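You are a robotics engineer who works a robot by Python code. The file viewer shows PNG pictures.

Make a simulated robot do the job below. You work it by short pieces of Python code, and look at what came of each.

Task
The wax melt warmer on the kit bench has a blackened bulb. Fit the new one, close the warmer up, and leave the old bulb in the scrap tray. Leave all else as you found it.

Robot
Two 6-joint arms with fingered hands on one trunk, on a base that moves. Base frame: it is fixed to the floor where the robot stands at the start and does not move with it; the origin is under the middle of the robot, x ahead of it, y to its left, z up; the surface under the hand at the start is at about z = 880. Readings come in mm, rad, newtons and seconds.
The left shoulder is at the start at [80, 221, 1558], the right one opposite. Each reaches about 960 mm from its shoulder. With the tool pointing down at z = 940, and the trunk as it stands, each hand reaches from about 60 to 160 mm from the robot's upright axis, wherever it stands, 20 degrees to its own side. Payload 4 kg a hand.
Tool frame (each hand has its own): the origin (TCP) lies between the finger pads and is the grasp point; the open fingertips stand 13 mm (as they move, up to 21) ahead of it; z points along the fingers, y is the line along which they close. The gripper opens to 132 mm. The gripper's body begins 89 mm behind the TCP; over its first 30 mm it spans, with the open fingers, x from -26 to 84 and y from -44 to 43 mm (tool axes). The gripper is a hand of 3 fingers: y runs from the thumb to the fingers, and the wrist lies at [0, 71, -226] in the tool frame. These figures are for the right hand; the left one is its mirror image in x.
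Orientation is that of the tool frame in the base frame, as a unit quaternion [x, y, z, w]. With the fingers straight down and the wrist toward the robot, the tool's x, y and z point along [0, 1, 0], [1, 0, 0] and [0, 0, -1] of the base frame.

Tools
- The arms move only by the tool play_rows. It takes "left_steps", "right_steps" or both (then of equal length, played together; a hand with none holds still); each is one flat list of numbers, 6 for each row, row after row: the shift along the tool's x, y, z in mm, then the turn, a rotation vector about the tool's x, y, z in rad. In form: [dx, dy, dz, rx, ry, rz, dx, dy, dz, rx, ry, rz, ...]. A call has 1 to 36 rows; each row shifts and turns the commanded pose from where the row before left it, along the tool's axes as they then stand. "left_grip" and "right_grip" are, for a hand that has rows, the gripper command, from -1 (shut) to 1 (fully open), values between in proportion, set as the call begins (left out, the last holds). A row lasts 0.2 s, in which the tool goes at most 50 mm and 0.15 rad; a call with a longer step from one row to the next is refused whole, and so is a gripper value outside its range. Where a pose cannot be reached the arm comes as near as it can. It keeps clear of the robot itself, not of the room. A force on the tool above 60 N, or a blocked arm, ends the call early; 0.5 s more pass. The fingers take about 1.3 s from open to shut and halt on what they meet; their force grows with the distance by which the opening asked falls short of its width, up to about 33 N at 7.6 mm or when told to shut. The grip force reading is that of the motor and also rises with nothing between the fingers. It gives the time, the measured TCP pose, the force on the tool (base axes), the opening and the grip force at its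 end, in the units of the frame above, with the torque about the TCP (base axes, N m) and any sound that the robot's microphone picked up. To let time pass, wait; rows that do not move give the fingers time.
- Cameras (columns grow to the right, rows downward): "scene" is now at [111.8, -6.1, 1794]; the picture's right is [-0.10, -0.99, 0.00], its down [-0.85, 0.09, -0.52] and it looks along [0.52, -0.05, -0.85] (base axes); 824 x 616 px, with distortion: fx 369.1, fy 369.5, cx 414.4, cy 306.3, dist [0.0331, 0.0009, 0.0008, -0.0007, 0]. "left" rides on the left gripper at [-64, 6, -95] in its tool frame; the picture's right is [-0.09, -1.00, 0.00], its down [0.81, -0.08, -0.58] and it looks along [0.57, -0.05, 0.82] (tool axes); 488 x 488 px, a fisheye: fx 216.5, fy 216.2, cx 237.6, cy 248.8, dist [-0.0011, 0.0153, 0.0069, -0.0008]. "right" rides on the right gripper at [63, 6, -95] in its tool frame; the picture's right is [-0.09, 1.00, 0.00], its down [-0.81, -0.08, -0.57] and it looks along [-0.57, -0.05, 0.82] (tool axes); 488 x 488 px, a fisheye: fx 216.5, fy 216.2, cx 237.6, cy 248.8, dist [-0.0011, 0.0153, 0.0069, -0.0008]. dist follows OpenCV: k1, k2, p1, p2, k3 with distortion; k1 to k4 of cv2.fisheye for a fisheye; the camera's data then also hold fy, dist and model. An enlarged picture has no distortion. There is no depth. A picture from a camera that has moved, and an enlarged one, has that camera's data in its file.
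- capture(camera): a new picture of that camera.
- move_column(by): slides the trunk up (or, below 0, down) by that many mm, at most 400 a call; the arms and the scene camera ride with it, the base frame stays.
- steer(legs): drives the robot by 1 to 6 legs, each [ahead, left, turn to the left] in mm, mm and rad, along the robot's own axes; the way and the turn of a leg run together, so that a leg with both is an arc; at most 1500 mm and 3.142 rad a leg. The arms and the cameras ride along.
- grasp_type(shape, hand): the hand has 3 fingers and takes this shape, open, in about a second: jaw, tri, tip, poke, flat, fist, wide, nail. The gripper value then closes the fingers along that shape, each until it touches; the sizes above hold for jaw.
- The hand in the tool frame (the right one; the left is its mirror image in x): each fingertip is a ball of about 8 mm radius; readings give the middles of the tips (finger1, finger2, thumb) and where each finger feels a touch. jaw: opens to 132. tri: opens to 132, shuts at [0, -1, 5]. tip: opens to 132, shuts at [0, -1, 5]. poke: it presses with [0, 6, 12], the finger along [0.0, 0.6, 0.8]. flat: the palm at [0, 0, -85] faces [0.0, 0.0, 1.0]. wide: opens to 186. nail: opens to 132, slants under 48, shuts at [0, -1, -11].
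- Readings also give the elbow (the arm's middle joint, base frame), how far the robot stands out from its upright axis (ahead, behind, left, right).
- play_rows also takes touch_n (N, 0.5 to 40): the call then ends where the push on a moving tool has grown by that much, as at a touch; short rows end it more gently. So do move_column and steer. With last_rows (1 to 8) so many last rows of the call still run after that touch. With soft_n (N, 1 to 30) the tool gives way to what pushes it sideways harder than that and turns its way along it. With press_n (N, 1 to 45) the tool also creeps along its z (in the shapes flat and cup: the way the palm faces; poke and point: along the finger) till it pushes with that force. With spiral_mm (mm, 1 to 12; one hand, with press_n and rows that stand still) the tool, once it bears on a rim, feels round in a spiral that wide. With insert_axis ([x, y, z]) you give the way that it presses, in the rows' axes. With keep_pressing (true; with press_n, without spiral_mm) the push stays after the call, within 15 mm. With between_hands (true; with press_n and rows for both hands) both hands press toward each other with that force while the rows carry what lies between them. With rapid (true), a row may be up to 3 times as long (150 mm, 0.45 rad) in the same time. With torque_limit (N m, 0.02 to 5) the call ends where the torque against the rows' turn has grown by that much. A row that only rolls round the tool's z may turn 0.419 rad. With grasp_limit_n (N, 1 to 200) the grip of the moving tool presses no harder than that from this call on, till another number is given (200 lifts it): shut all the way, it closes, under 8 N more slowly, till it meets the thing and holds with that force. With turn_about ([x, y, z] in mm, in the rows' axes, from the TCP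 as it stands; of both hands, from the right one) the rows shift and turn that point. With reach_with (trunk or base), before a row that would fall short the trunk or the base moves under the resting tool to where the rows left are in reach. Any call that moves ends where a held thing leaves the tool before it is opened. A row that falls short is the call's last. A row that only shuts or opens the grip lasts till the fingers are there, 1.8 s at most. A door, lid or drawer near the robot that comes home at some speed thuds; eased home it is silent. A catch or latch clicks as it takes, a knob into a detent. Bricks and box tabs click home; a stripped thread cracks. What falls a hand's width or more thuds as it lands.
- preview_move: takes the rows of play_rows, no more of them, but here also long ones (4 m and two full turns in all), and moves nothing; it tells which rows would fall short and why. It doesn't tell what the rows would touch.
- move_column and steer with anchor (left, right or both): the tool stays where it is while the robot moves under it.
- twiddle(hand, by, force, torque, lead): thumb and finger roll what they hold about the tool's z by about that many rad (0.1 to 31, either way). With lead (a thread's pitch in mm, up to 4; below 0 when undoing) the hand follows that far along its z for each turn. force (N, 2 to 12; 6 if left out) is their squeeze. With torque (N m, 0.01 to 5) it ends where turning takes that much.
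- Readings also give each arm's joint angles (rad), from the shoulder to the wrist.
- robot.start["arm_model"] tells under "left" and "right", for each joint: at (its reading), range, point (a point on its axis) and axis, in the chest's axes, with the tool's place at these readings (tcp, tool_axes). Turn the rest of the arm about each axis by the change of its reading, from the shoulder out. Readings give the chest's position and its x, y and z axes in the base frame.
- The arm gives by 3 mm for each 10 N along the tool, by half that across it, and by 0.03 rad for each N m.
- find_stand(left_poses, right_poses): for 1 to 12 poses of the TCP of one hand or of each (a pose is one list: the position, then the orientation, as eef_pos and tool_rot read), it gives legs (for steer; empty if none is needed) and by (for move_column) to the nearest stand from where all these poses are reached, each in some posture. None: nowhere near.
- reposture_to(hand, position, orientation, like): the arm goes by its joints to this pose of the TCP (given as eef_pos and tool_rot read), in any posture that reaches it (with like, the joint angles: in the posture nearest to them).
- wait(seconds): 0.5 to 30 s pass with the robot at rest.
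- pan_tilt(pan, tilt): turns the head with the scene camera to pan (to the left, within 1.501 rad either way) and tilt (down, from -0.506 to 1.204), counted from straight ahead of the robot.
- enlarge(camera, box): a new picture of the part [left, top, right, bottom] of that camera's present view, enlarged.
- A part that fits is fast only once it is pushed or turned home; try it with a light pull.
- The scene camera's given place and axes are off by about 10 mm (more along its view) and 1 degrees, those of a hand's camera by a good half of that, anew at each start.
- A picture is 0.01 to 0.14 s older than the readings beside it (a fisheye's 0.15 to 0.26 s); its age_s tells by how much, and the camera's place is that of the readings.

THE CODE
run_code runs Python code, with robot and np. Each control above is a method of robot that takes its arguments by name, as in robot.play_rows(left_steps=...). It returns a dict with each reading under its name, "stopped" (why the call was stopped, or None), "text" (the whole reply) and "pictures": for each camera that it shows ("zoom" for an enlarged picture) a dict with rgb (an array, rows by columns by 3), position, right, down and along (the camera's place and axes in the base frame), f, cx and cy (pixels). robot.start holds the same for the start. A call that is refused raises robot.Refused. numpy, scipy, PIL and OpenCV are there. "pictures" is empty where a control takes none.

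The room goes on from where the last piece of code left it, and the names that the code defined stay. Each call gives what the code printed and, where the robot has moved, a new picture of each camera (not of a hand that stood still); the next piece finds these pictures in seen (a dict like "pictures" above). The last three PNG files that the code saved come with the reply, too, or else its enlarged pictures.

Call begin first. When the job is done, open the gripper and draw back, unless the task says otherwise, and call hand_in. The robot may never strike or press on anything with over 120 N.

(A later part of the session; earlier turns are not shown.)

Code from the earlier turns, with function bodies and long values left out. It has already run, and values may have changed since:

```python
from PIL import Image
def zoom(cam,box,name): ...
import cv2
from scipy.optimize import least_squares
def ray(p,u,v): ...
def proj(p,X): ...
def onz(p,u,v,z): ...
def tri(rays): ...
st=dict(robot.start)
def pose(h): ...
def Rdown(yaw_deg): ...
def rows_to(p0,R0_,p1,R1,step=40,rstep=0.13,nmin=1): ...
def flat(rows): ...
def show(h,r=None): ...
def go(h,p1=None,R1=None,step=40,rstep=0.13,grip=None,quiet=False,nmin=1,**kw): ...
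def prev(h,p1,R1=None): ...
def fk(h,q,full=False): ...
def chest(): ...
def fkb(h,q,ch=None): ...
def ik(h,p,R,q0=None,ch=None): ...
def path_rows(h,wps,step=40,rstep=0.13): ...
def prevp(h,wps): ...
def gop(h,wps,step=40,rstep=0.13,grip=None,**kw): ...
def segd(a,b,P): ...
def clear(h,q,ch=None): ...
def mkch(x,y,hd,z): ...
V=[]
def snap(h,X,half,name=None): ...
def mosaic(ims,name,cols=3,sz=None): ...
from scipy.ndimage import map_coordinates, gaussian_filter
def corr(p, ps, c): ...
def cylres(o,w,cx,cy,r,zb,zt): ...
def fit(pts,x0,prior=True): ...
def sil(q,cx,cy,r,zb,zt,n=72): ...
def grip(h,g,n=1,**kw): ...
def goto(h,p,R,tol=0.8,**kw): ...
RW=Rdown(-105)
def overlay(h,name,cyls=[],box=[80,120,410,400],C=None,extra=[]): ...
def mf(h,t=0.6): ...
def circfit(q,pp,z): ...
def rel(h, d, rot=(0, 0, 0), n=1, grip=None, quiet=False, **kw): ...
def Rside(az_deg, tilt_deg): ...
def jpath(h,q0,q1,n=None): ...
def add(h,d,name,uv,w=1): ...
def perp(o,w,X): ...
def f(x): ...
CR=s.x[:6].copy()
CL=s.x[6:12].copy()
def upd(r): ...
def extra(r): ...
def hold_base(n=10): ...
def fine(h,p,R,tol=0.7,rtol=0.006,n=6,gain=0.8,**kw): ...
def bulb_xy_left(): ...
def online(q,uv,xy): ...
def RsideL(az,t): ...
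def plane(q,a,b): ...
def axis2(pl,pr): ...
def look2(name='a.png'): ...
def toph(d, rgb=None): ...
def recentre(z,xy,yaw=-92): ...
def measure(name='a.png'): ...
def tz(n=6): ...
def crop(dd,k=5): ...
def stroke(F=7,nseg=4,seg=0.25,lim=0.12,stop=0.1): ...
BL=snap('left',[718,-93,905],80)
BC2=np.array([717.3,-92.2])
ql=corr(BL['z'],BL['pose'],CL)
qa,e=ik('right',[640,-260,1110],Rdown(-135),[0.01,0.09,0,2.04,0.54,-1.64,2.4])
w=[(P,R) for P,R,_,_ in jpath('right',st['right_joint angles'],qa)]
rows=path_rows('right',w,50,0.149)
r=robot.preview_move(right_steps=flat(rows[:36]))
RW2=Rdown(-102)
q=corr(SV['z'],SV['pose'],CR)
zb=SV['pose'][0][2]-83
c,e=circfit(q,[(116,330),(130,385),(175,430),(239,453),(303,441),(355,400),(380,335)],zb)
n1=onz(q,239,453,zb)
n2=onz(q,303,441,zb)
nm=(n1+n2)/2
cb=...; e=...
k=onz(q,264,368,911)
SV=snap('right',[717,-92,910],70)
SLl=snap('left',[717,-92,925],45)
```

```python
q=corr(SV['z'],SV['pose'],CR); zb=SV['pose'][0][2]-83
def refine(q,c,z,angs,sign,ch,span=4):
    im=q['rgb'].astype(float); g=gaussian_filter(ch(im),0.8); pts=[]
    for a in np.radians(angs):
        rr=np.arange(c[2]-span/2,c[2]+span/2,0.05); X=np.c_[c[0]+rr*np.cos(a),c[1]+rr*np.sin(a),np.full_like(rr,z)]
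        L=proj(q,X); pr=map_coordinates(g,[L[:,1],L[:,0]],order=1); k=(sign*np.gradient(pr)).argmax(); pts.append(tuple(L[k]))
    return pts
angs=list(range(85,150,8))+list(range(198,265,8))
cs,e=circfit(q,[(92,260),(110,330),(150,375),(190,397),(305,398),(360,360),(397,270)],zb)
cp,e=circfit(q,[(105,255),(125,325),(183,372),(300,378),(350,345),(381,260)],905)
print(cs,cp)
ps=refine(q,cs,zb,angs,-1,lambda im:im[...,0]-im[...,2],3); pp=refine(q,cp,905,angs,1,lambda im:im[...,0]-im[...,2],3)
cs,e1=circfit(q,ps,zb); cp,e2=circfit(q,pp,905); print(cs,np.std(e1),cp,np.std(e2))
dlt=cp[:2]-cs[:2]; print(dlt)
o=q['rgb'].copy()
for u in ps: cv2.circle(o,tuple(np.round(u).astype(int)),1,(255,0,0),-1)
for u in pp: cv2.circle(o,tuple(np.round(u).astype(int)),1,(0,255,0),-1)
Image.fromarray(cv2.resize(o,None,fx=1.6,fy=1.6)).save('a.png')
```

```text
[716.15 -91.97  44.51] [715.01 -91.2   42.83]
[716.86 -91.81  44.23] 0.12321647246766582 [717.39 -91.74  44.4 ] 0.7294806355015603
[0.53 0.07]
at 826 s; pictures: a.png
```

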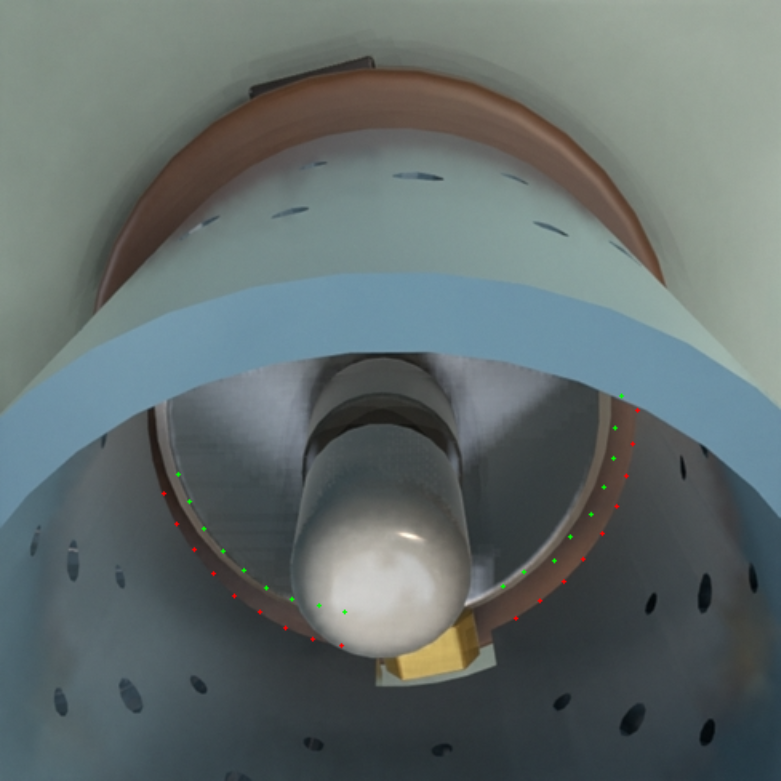

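```python
rel('right',[-0.8,1.5,-3],n=4,touch_n=2.5)
r=rel('right',[0,0,-16],n=22,touch_n=3.0); print(mf('right'),st['right_torque'])
zoom('scene',[385,310,455,375],'b.png');
```

```text
right pos [717.7 -90.7 997.3] z [-0.0, -0.004, -1.0] y [-0.211, -0.978, 0.004] F [1.4, -0.3, -3.1] T [-0.01, -0.04, 0.01] gap 89.9 gf 14.8 stop None
right pos [717.7 -89.  984.1] z [-0.0, -0.004, -1.0] y [-0.211, -0.978, 0.004] F [1.1, 0.0, -3.0] T [-0.01, -0.03, -0.01] gap 90.0 gf 15.0 stop stopped in row 22 (right hand): the force on the tool changed by as much as was asked; the commanded pose now lies on the row's line, as far along as the tool got
[ 1.4  -0.79 -2.75] [-0.03, -0.04, 0.03]
at 833 s; pictures: scene, right, b.png
```

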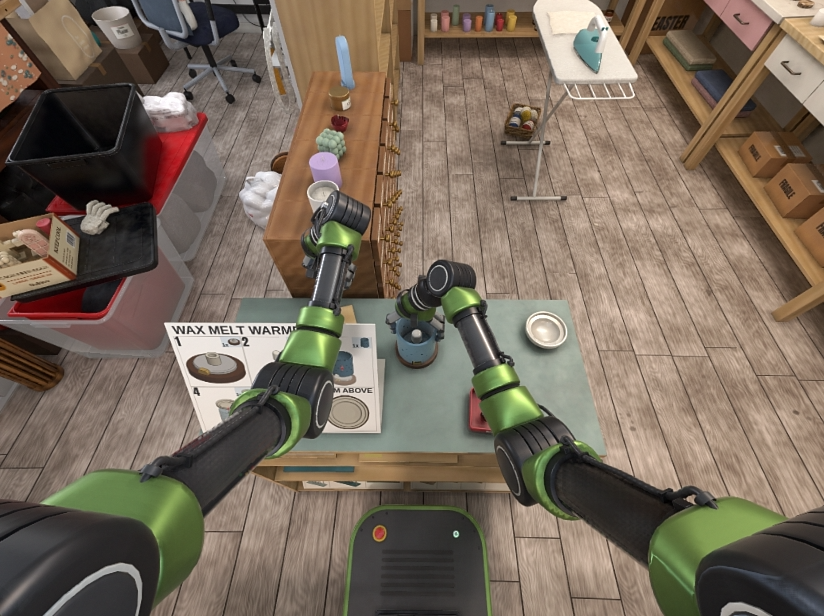

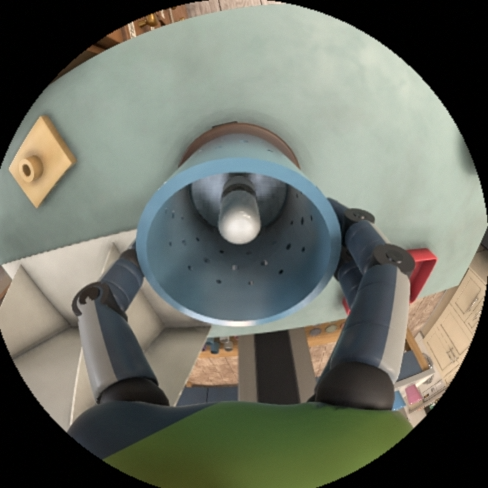

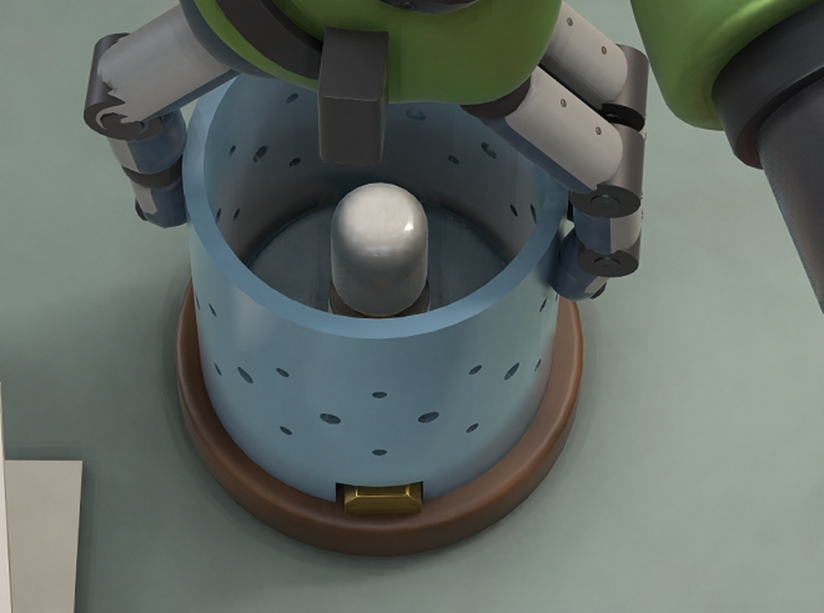

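```python
rel('right',[0.5,-1.0,0],n=3); print(mf('right'))
r=upd(robot.play_rows(right_steps=[0.]*6*5,press_n=5)); show('right'); print(extra(r),mf('right'))
rel('right',[0,0,1],n=2)
grip('right',0.6); grip('right',1.0)
rel('right',[0,0,75],n=10,touch_n=3)
mf('right')
SV=snap('right',[717,-92,990],90)
zoom('scene',[385,290,455,375],'b.png')
gop('right',[([725,-300,1055],RW),([726.7,-444.7,1000],RW),([726.7,-444.7,945],RW)],step=22)
mf('right')
q,o=overlay('right',None,[(726.7+1.8,-444.7-1.8,53.75,900,912.5)],box=[110,100,370,360])
mosaic([SV['z']['rgb'],o],'a.png',cols=2)
```

```text
right pos [717.4 -89.3 984.3] z [-0.0, -0.004, -1.0] y [-0.211, -0.978, 0.004] F [0.4, 0.3, -3.0] T [0.06, -0.04, -0.01] gap 90.0 gf 14.9 stop None
[ 0.38  0.1  -3.62]
right pos [717.7 -90.2 985.2] z [0.002, -0.004, -1.0] y [-0.211, -0.978, 0.004] F [-1.9, -0.6, 2.5] T [0.02, 0.01, 0.02] gap 89.8 gf 15.2 stop None
[] [-1.11 -0.93  2.32]
right pos [717.4 -90.3 985.3] z [0.001, -0.006, -1.0] y [-0.209, -0.978, 0.006] F [2.0, 0.6, 0.7] T [0.04, -0.03, -0.02] gap 89.8 gf 15.0 stop None
gap 104.0 gf 0.0 tips [[12.3, 59.8, 5.3], [-11.8, 60.9, 5.2], [-0.3, -62.5, 3.7]] F [0.0, 0.4, 0.2] T [0.0, 0.0, -0.01] None []
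gap 131.3 gf 0.1 tips [[12.2, 74.7, 5.0], [-11.4, 73.7, 4.6], [-0.2, -75.0, 4.6]] F [0.0, 0.6, 0.3] T [-0.02, 0.01, -0.01] None []
right pos [ 717.7  -91.1 1059.4] z [0.001, -0.006, -1.0] y [-0.209, -0.978, 0.006] F [-0.7, 0.1, 0.0] T [-0.01, 0.02, 0.02] gap 131.4 gf 0.1 stop None
right pos [ 728.1 -445.3  940. ] z [-0.001, 0.008, -1.0] y [-0.252, -0.968, -0.008] F [0.2, -0.3, 0.4] T [-0.01, -0.01, 0.01] gap 131.4 gf 0.1 stop None
at 849 s; pictures: scene, right, b.png, a.png
```

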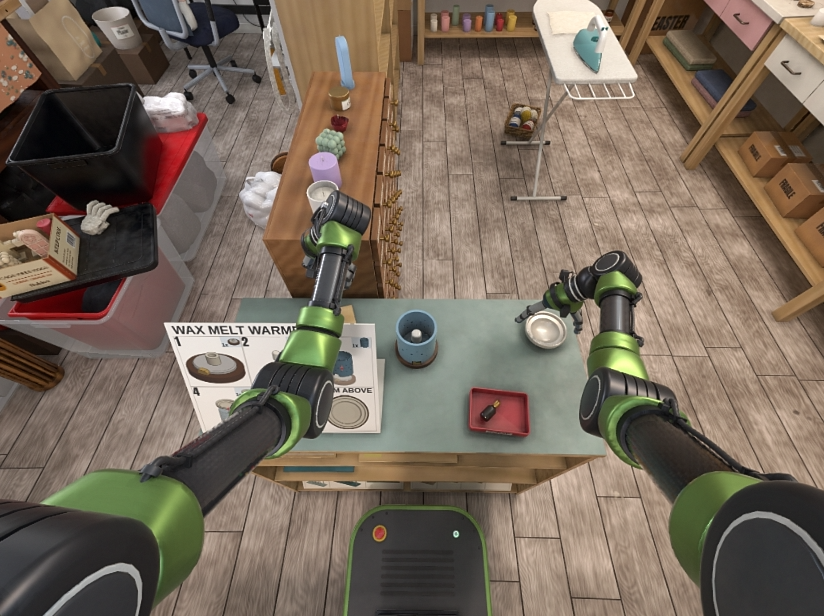

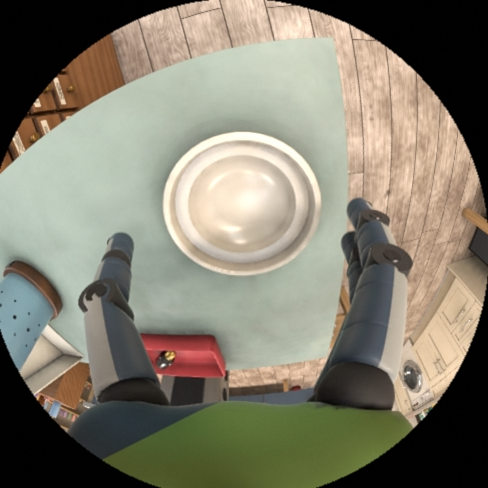

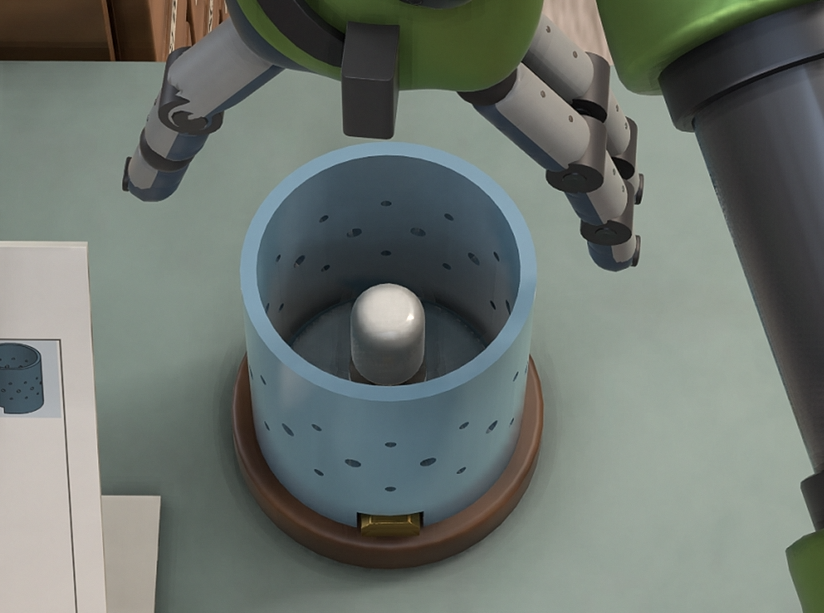

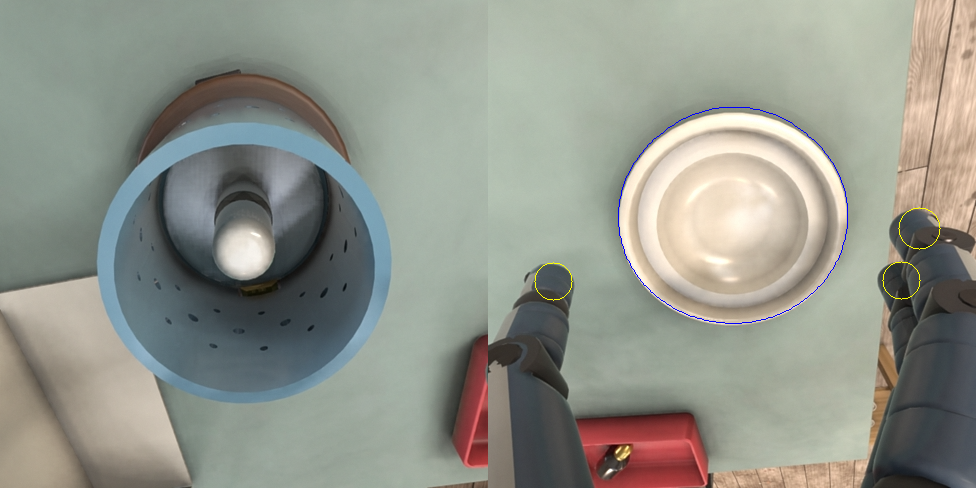

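```python
qs=corr(SV['z'],SV['pose'],CR)
cs,e=circfit(qs,[(98,270),(243,122),(391,262),(247,403),(140,163),(352,168)],1006); print('sleeve top',cs,e)
go('right',[726.8,-446.0,912],RW,step=6,touch_n=3)
fine('right',np.array([726.8,-446.0,902.5]),RW,n=4,touch_n=3)
grip('right',0.78); grip('right',0.3,grasp_limit_n=7); grip('right',0.2,grasp_limit_n=12)
DP2=pose('right')
rel('right',[0,0,10],n=5); print(mf('right'),st.get('right_touch'))
gop('right',[([726,-440,1000],RW),([722,-300,1055],RW),(np.r_[cs[:2],1050],RW)],step=18)
fine('right',np.r_[cs[:2],1030],RW,n=4,touch_n=2); print(mf('right'))
q,o=overlay('right',None,[],box=[110,110,370,370])
DV=q
Image.fromarray(o).save('a.png')
zoom('scene',[385,290,455,375],'b.png');
```

```text
sleeve top [717.34 -91.6   49.81] [-0.24  0.15 -0.09  0.14  0.15 -0.11]
right pos [ 726.3 -447.9  911.7] z [-0.002, -0.002, -1.0] y [-0.262, -0.965, 0.002] F [0.2, 0.2, 0.4] T [-0.02, 0.03, -0.01] gap 131.4 gf 0.0 stop None
fine 3 right pos [ 728.6 -445.2  903.4] z [0.002, 0.002, -1.0] y [-0.262, -0.965, -0.002] F [-0.3, -0.7, -0.2] T [-0.03, -0.04, -0.01] gap 131.4 gf 0.1 stop None
gap 117.9 gf 0.1 tips [[12.7, 65.4, 6.0], [-11.5, 64.6, 5.3], [0.3, -66.4, 4.9]] F [-0.4, 0.6, -0.2] T [-0.02, 0.0, -0.01] None []
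gap 101.4 gf 7.0 tips [[11.7, 58.6, 7.2], [-12.0, 58.5, 5.4], [0.0, -59.1, 4.2]] F [0.2, 0.4, -0.4] T [0.01, 0.01, 0.0] None ['right_touch: [[9.2, 54.5, 4.1], [-10.9, 53.3, 3.1], [-0.9, -52.1, -5.4]]']
gap 99.7 gf 11.5 tips [[11.2, 57.9, 5.6], [-12.0, 58.5, 5.4], [-0.6, -57.8, 4.9]] F [-0.2, 0.0, 0.2] T [0.0, 0.01, -0.01] None ['right_touch: [[9.5, 53.9, 2.5], [-11.3, 52.6, 3.6], [-1.8, -51.6, -4.2]]']
right pos [ 726.8 -445.5  913.2] z [0.002, 0.002, -1.0] y [-0.262, -0.965, -0.002] F [-0.2, 0.9, -1.0] T [-0.02, 0.02, -0.01] gap 99.7 gf 11.9 stop None
[ 0.2   0.22 -0.97] [[8.4, 53.8, 2.4], [-11.4, 53.0, 2.4], [-1.6, -51.3, -3.7]]
right pos [ 717.   -88.4 1048.4] z [-0.004, 0.002, -1.0] y [-0.254, -0.967, -0.001] F [-0.2, -0.2, -1.0] T [0.0, -0.05, 0.0] gap 99.6 gf 11.9 stop None
fine 3 right pos [ 718.8  -91.5 1030.2] z [0.005, -0.007, -1.0] y [-0.262, -0.965, 0.005] F [0.5, -0.1, -2.0] T [0.01, -0.01, 0.02] gap 99.5 gf 11.9 stop None
[ 0.06  0.02 -1.01]
at 871 s; pictures: scene, right, a.png, b.png
```

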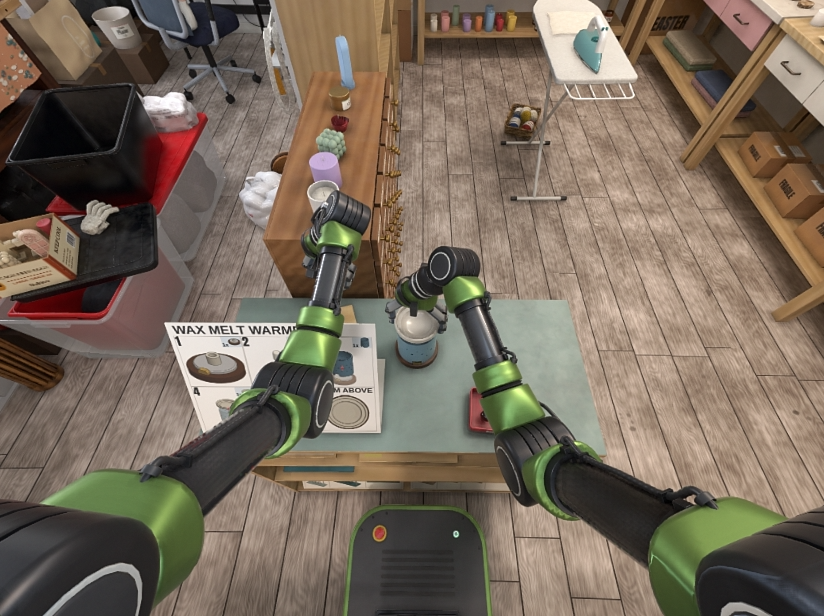

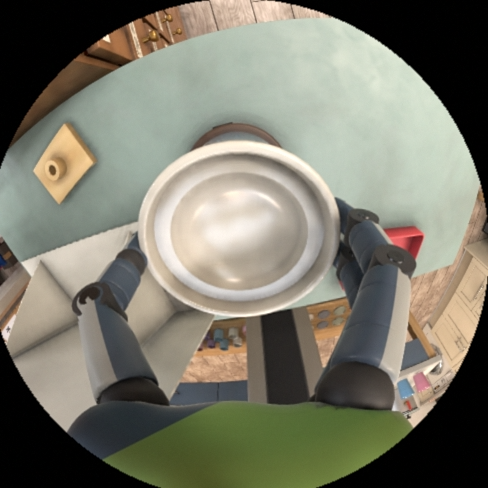

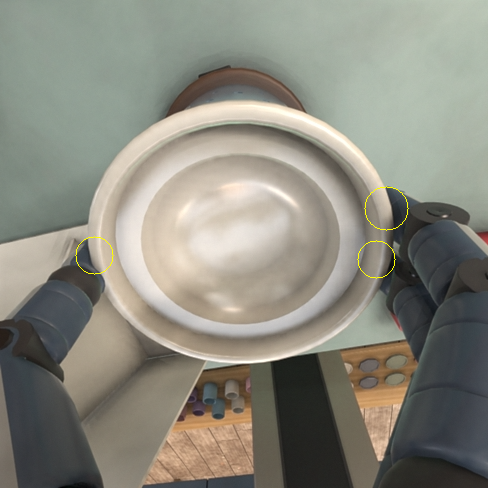

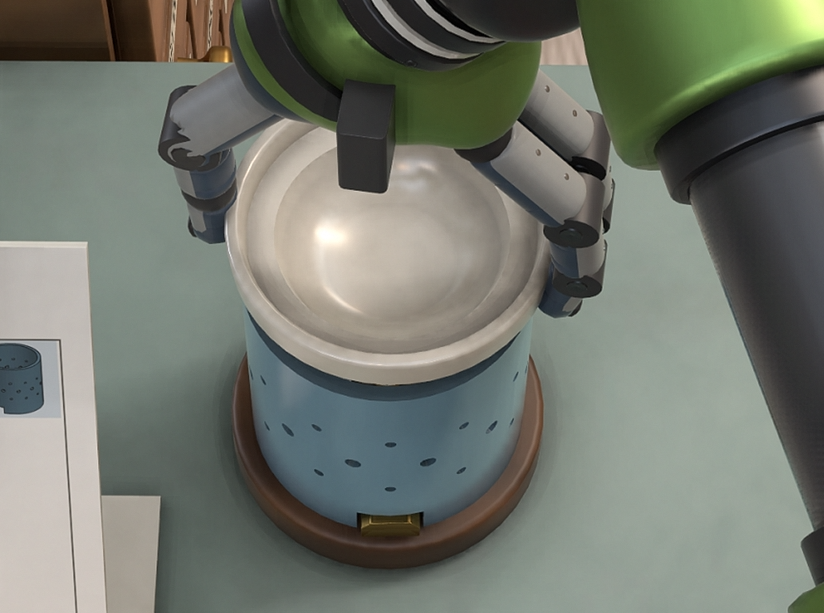

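```python
Pz=pose('right')[0][2]
s_=least_squares(lambda c:[cylres(*ray(DV,*u),c[0],c[1],53.75,Pz-3.5,Pz+9.5) for u in [(88,235),(238,100),(394,232),(245,362),(130,143),(350,143)]],[718,-92]); print(s_.x,s_.fun,pose('right')[0])
off=s_.x-pose('right')[0][:2]
fine('right',np.r_[cs[:2]-off,1021],RW,n=5,touch_n=2)
r=rel('right',[0,0,-12],n=16,touch_n=2.0); print(mf('right'))
zoom('scene',[385,290,455,375],'b.png');
```

```text
[716.03 -93.35] [-0.05 -0.39  0.17 -0.04  0.38  0.01] [ 718.6  -91.3 1030.2]
fine 4 right pos [ 719.7  -87.9 1022.1] z [0.002, 0.002, -1.0] y [-0.258, -0.966, -0.002] F [0.4, -0.8, -1.1] T [0.02, 0.03, -0.01] gap 98.2 gf 12.9 stop None
right pos [ 721.6  -88.2 1014.3] z [0.002, 0.002, -1.0] y [-0.258, -0.966, -0.002] F [-1.2, -1.3, 0.1] T [-0.02, -0.03, 0.0] gap 97.7 gf 11.8 stop stopped in row 13 (right hand): the force on the tool changed by as much as was asked; the commanded pose now lies on the row's line, as far along as the tool got
[-1.61 -0.47 -0.44]
at 878 s; pictures: scene, right, b.png
```

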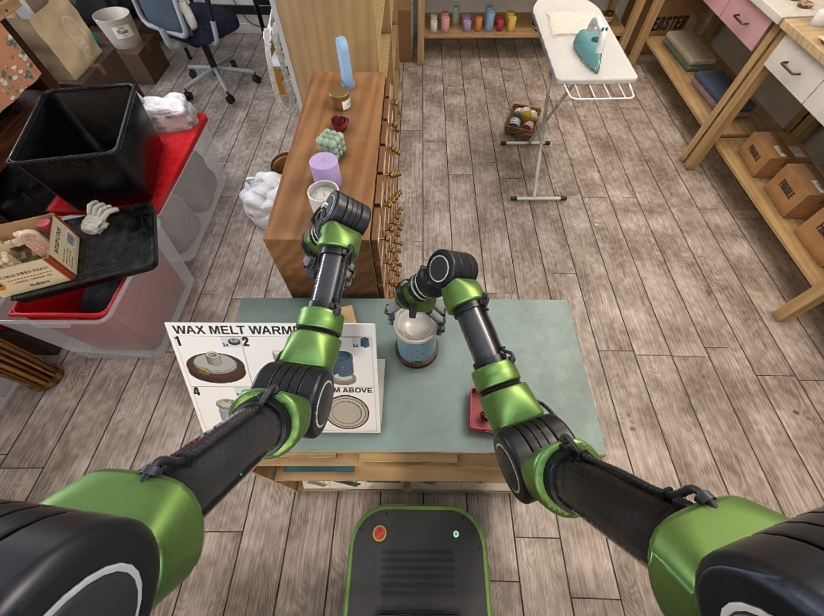

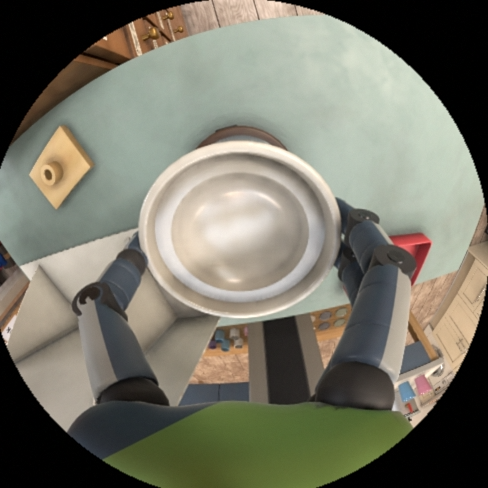

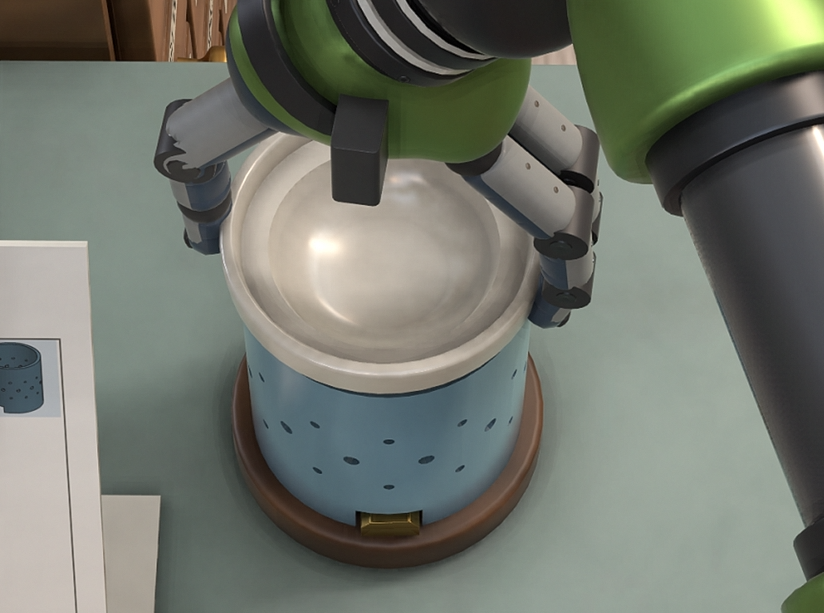

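```python
rel('right',[-2.5,-1.8,0],n=4); print(mf('right'))
r=upd(robot.play_rows(right_steps=[0.]*6*6,press_n=3)); show('right'); print(extra(r),mf('right'))
zoom('scene',[385,290,455,375],'b.png');
```

```text
right pos [ 719.7  -89.8 1013.2] z [0.002, 0.002, -1.0] y [-0.258, -0.966, -0.002] F [-0.6, 0.6, -1.0] T [-0.02, 0.01, 0.04] gap 98.9 gf 12.5 stop None
[ 0.13  0.1  -1.17]
right pos [ 720.2  -91.1 1009.3] z [0.004, -0.001, -1.0] y [-0.26, -0.966, -0.001] F [-0.7, -0.5, 3.3] T [0.0, -0.01, -0.01] gap 98.5 gf 12.2 stop None
[] [-1.21 -0.8   3.28]
at 882 s; pictures: scene, right, b.png
```

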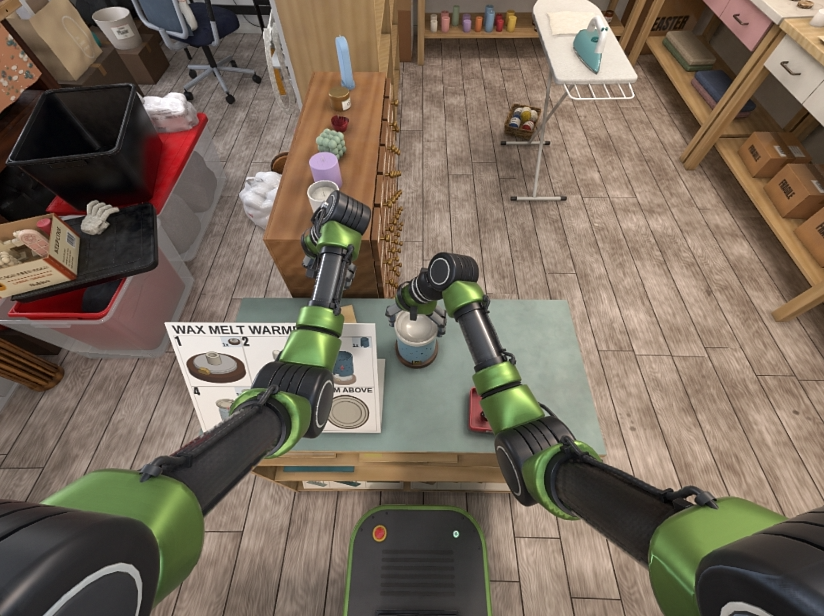

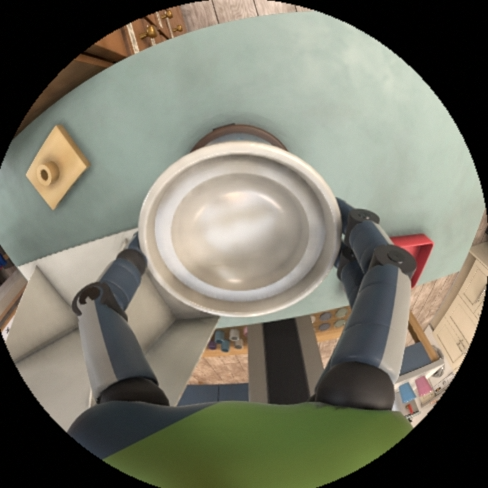

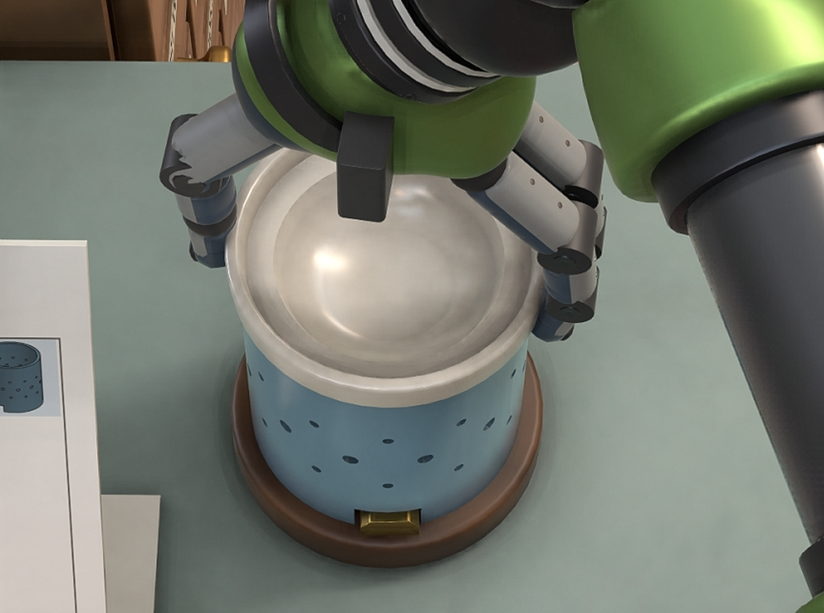

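```python
rel('right',[-0.5,-0.3,0.8],n=2)
grip('right',0.72); grip('right',1.0)
rel('right',[0,0,60],n=10,touch_n=3)
VF=[]
for p,yaw in (([721,-120,1070],-115),([676,-166,1080],-150),([797,-126,1060],-100)):
    go('right',p,Rdown(yaw),step=20); mf('right')
    VF.append(snap('right',[717.3,-91.6,1000],95))
ims=[]
for v in VF:
    q=corr(v['z'],v['pose'],CR); o=q['rgb'].copy()
    cv2.polylines(o,[np.round(sil(q,717.3,-91.6,53.75,1008.7,1021.7)).astype(np.int32)],True,(0,0,255),1); ims.append(o)
for v in (V[1],V[2],V[4]):
    q=corr(v['z'],v['pose'],CR); o=q['rgb'].copy()
    cv2.polylines(o,[np.round(sil(q,721.3,-95.5,53.75,1008.7,1021.7)).astype(np.int32)],True,(0,0,255),1); ims.append(o)
mosaic(ims,'a.png')
zoom('scene',[385,290,455,375],'b.png');
```

```text
right pos [ 720.3  -90.9 1009.3] z [0.004, -0.001, -1.0] y [-0.258, -0.966, -0.001] F [-0.6, -1.6, 1.6] T [0.01, -0.04, -0.02] gap 98.4 gf 12.4 stop None
gap 114.3 gf 0.2 tips [[12.0, 65.6, 5.6], [-11.8, 64.9, 4.1], [1.0, -65.6, 4.0]] F [-0.2, -0.1, 0.0] T [-0.01, 0.01, 0.03] None []
gap 131.2 gf 0.0 tips [[12.9, 73.5, 4.9], [-11.5, 73.8, 4.6], [0.1, -74.8, 3.8]] F [0.9, -0.9, -0.9] T [-0.05, 0.01, -0.01] None []
right pos [ 718.1  -92.  1067.9] z [0.002, 0.002, -1.0] y [-0.258, -0.966, -0.002] F [0.0, -0.4, 0.6] T [-0.01, 0.0, -0.01] gap 131.5 gf 0.0 stop None
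right pos [ 722.2 -117.8 1070.4] z [0.0, -0.0, -1.0] y [-0.42, -0.908, 0.0] F [1.1, 0.5, -0.7] T [-0.03, 0.0, -0.03] gap 131.5 gf 0.1 stop None
right pos [ 675.6 -166.9 1081.5] z [0.004, -0.0, -1.0] y [-0.869, -0.495, -0.004] F [0.3, -1.5, -0.2] T [-0.01, -0.01, 0.02] gap 131.5 gf 0.1 stop None
right pos [ 795.1 -126.  1059.9] z [-0.004, 0.0, -1.0] y [-0.173, -0.985, 0.0] F [0.2, 0.6, -0.2] T [-0.02, 0.01, 0.0] gap 131.5 gf 0.1 stop None
at 894 s; pictures: scene, right, a.png, b.png
```

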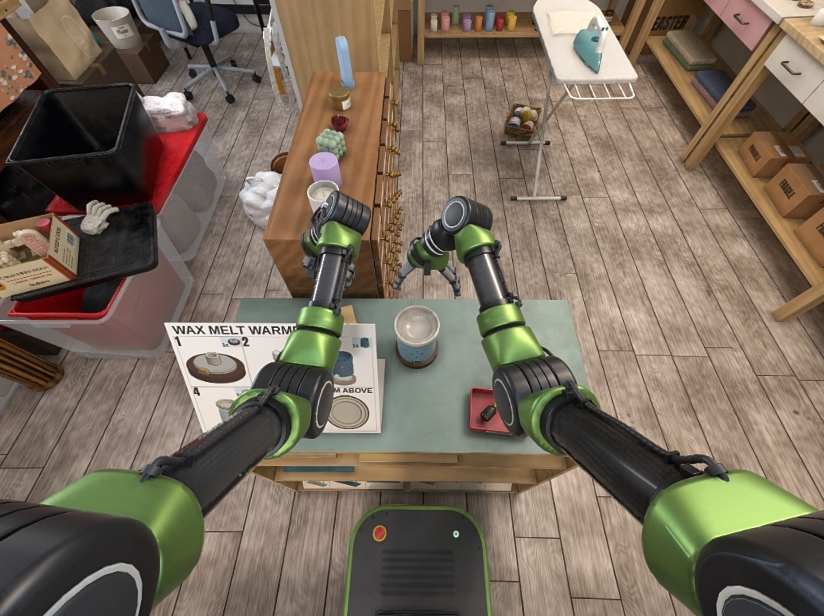

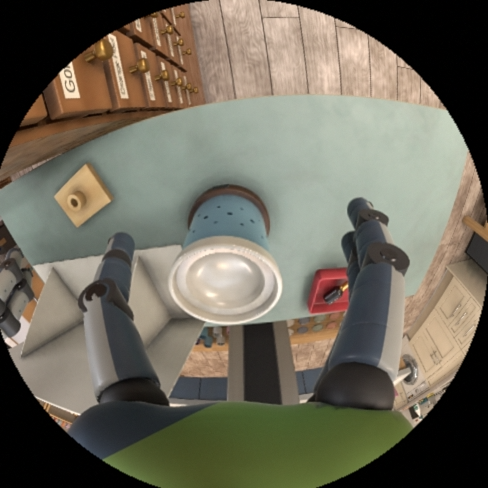

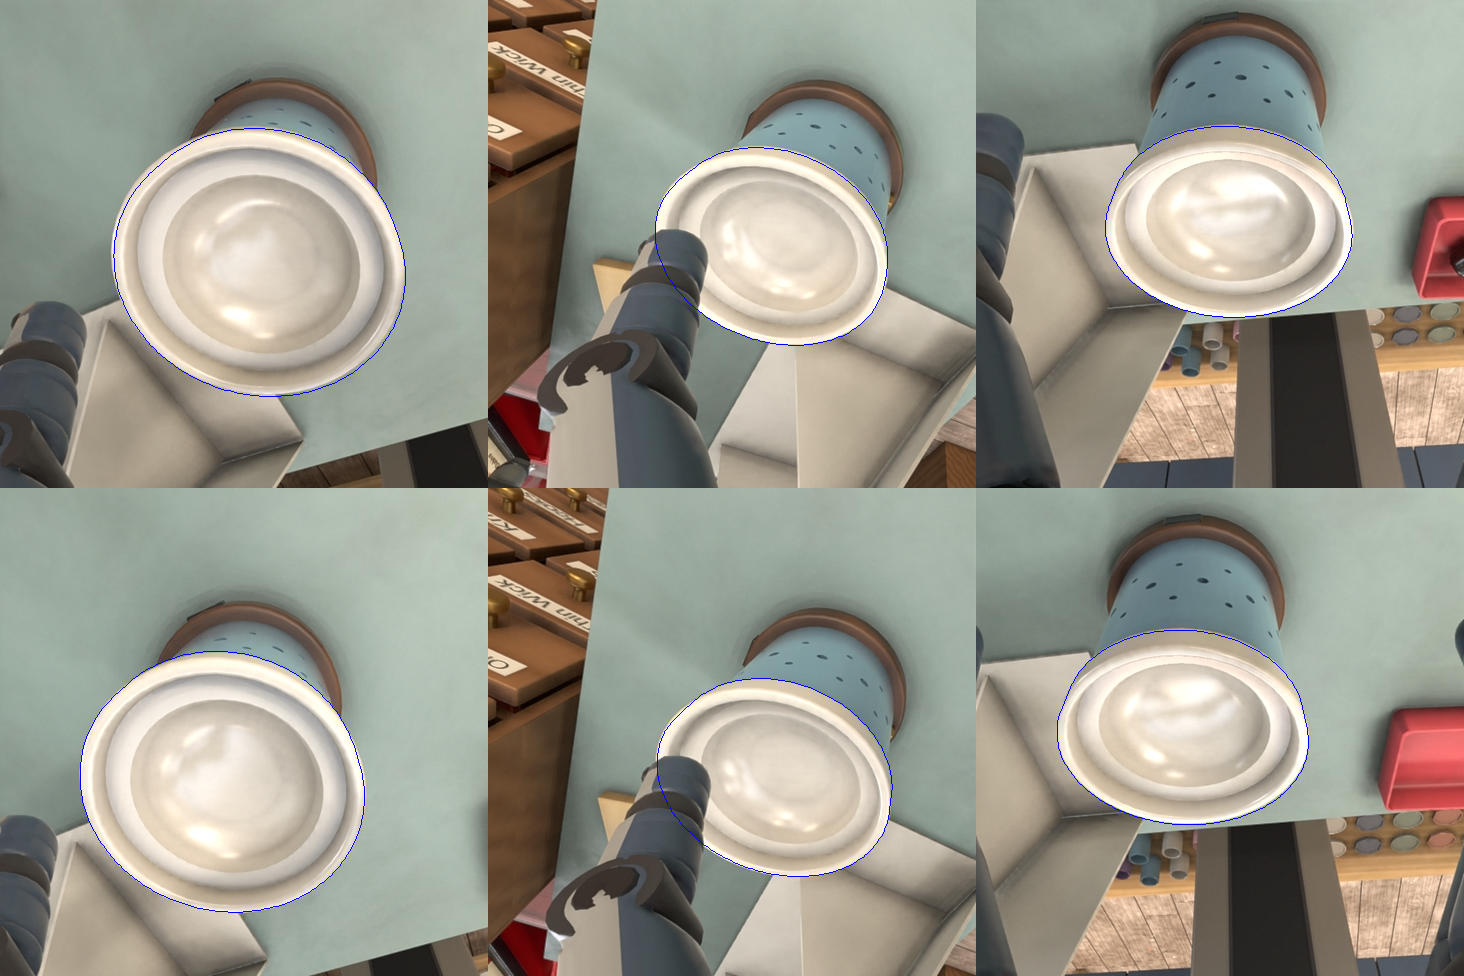

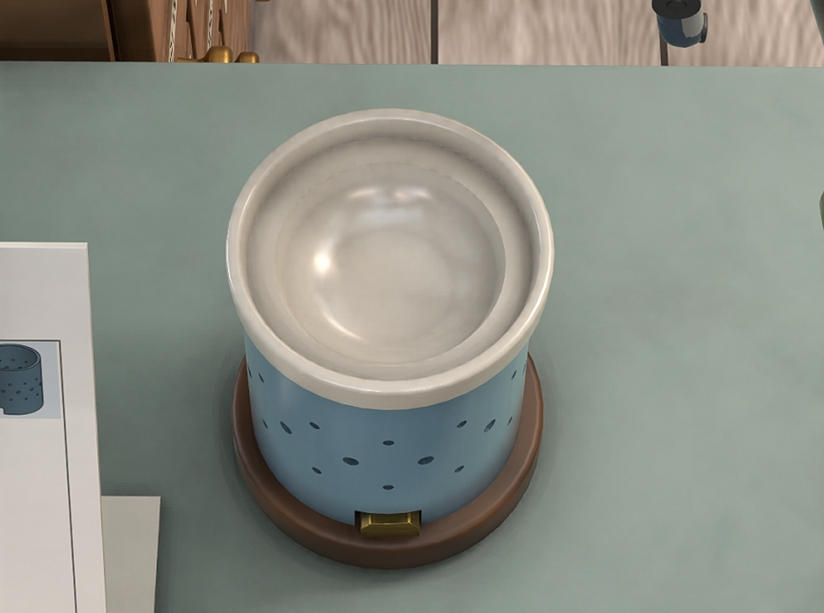

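```python
gop('right',[([760,-250,1100],Rdown(-115)),([640,-480,1130],Rdown(-125))],step=30)
w=[([835,95,1150],Rdown(-112)),([780,120,1205],Rdown(-120)),([680,250,1210],Rdown(-120)),([600,400,1210],Rdown(-120)),([550,520,1210],Rdown(-110))]
r=prevp('left',w)
if 'every row' in r['text']:
    gop('left',w,step=25); grip('left',1.0)
robot.wait(seconds=2)
zoom('scene',[150,270,620,470],'a.png')
zoom('scene',[455,375,545,450],'b.png');
```

```text
right pos [ 642.5 -482.1 1126.9] z [-0.007, 0.004, -1.0] y [-0.571, -0.821, 0.0] F [-0.4, -0.1, 0.0] T [0.03, -0.03, -0.01] gap 131.5 gf 0.0 stop None
15 every row is in reach
left fingertips at the last pose, as now bent (base frame): [[528.0, 498.0, 1203.0], [550.0, 489.0, 1203.0], [559.0, 549.0, 1204.0]]
left pos [ 547.1  521.3 1207.8] z [0.002, -0.0, -1.0] y [-0.343, -0.939, -0.0] F [0.2, -0.2, 1.0] T [0.04, -0.01, -0.01] gap 43.1 gf 0.0 stop None
gap 131.5 gf 0.1 tips [[-11.8, 74.4, 5.4], [12.0, 74.8, 4.6], [-0.4, -75.3, 4.0]] F [0.7, 0.2, -0.1] T [-0.01, 0.02, 0.01] None []
at 908 s; pictures: scene, right, left, a.png, b.png
```

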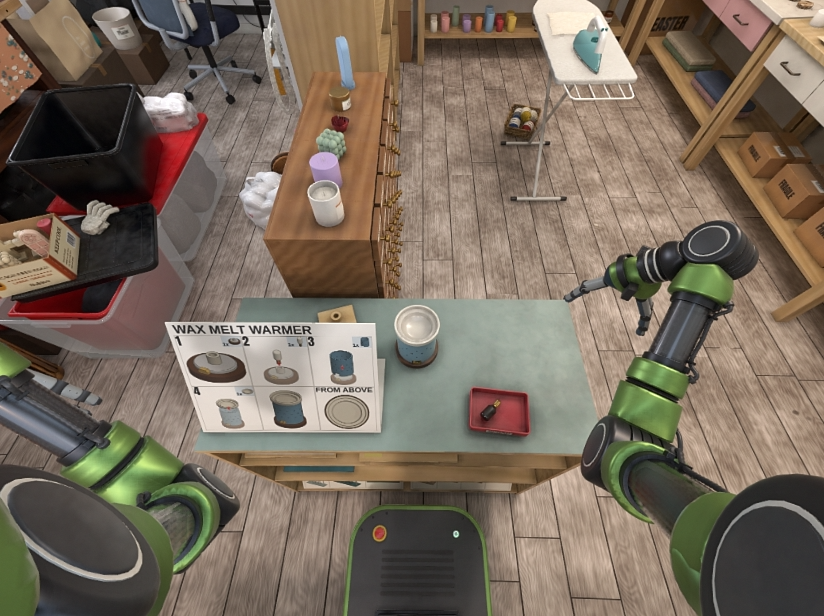

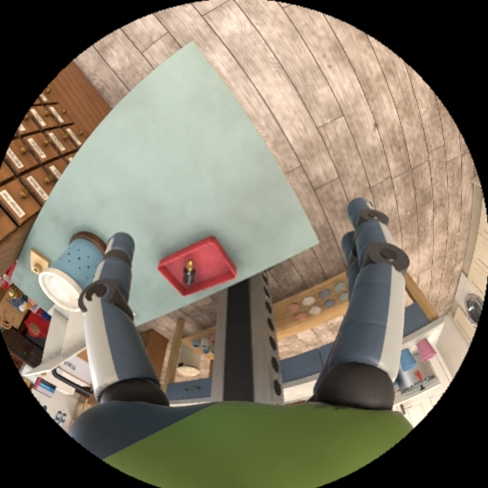

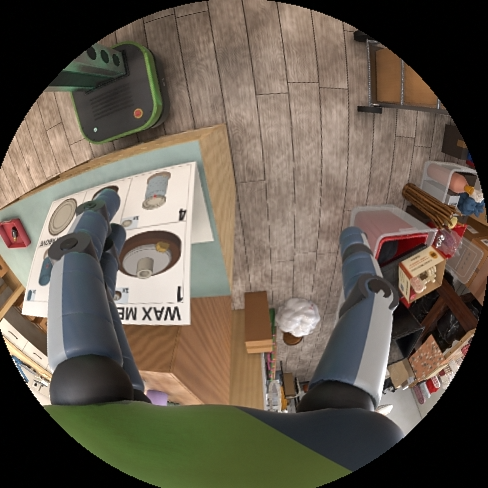

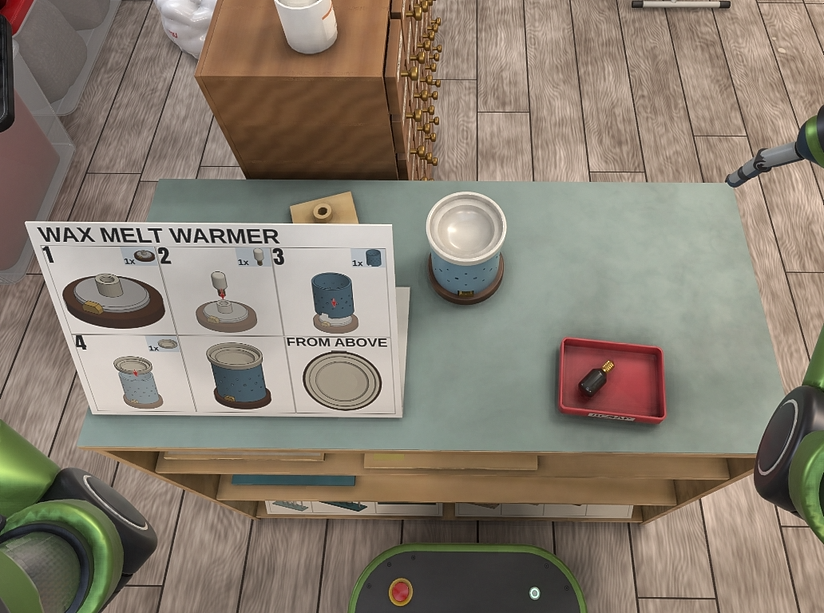

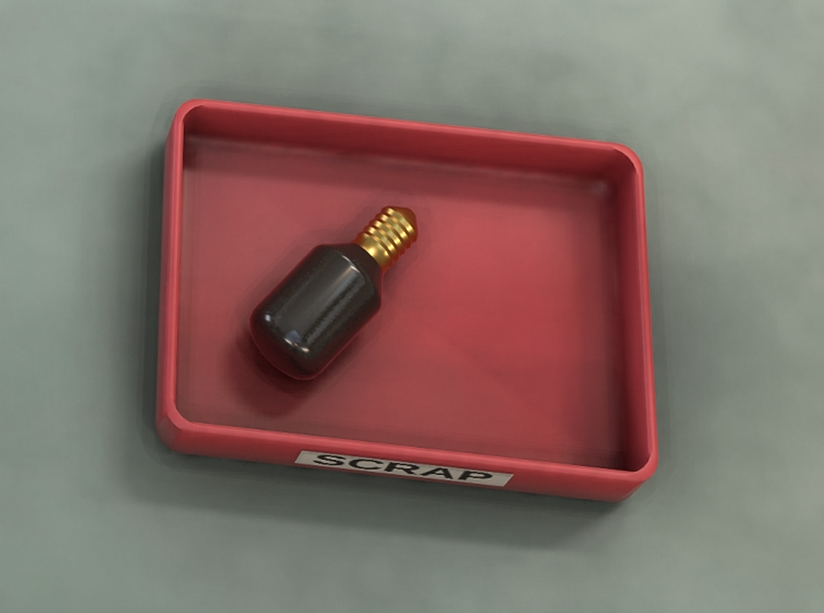

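Request:
hand_in()

```text
Handed in.
```

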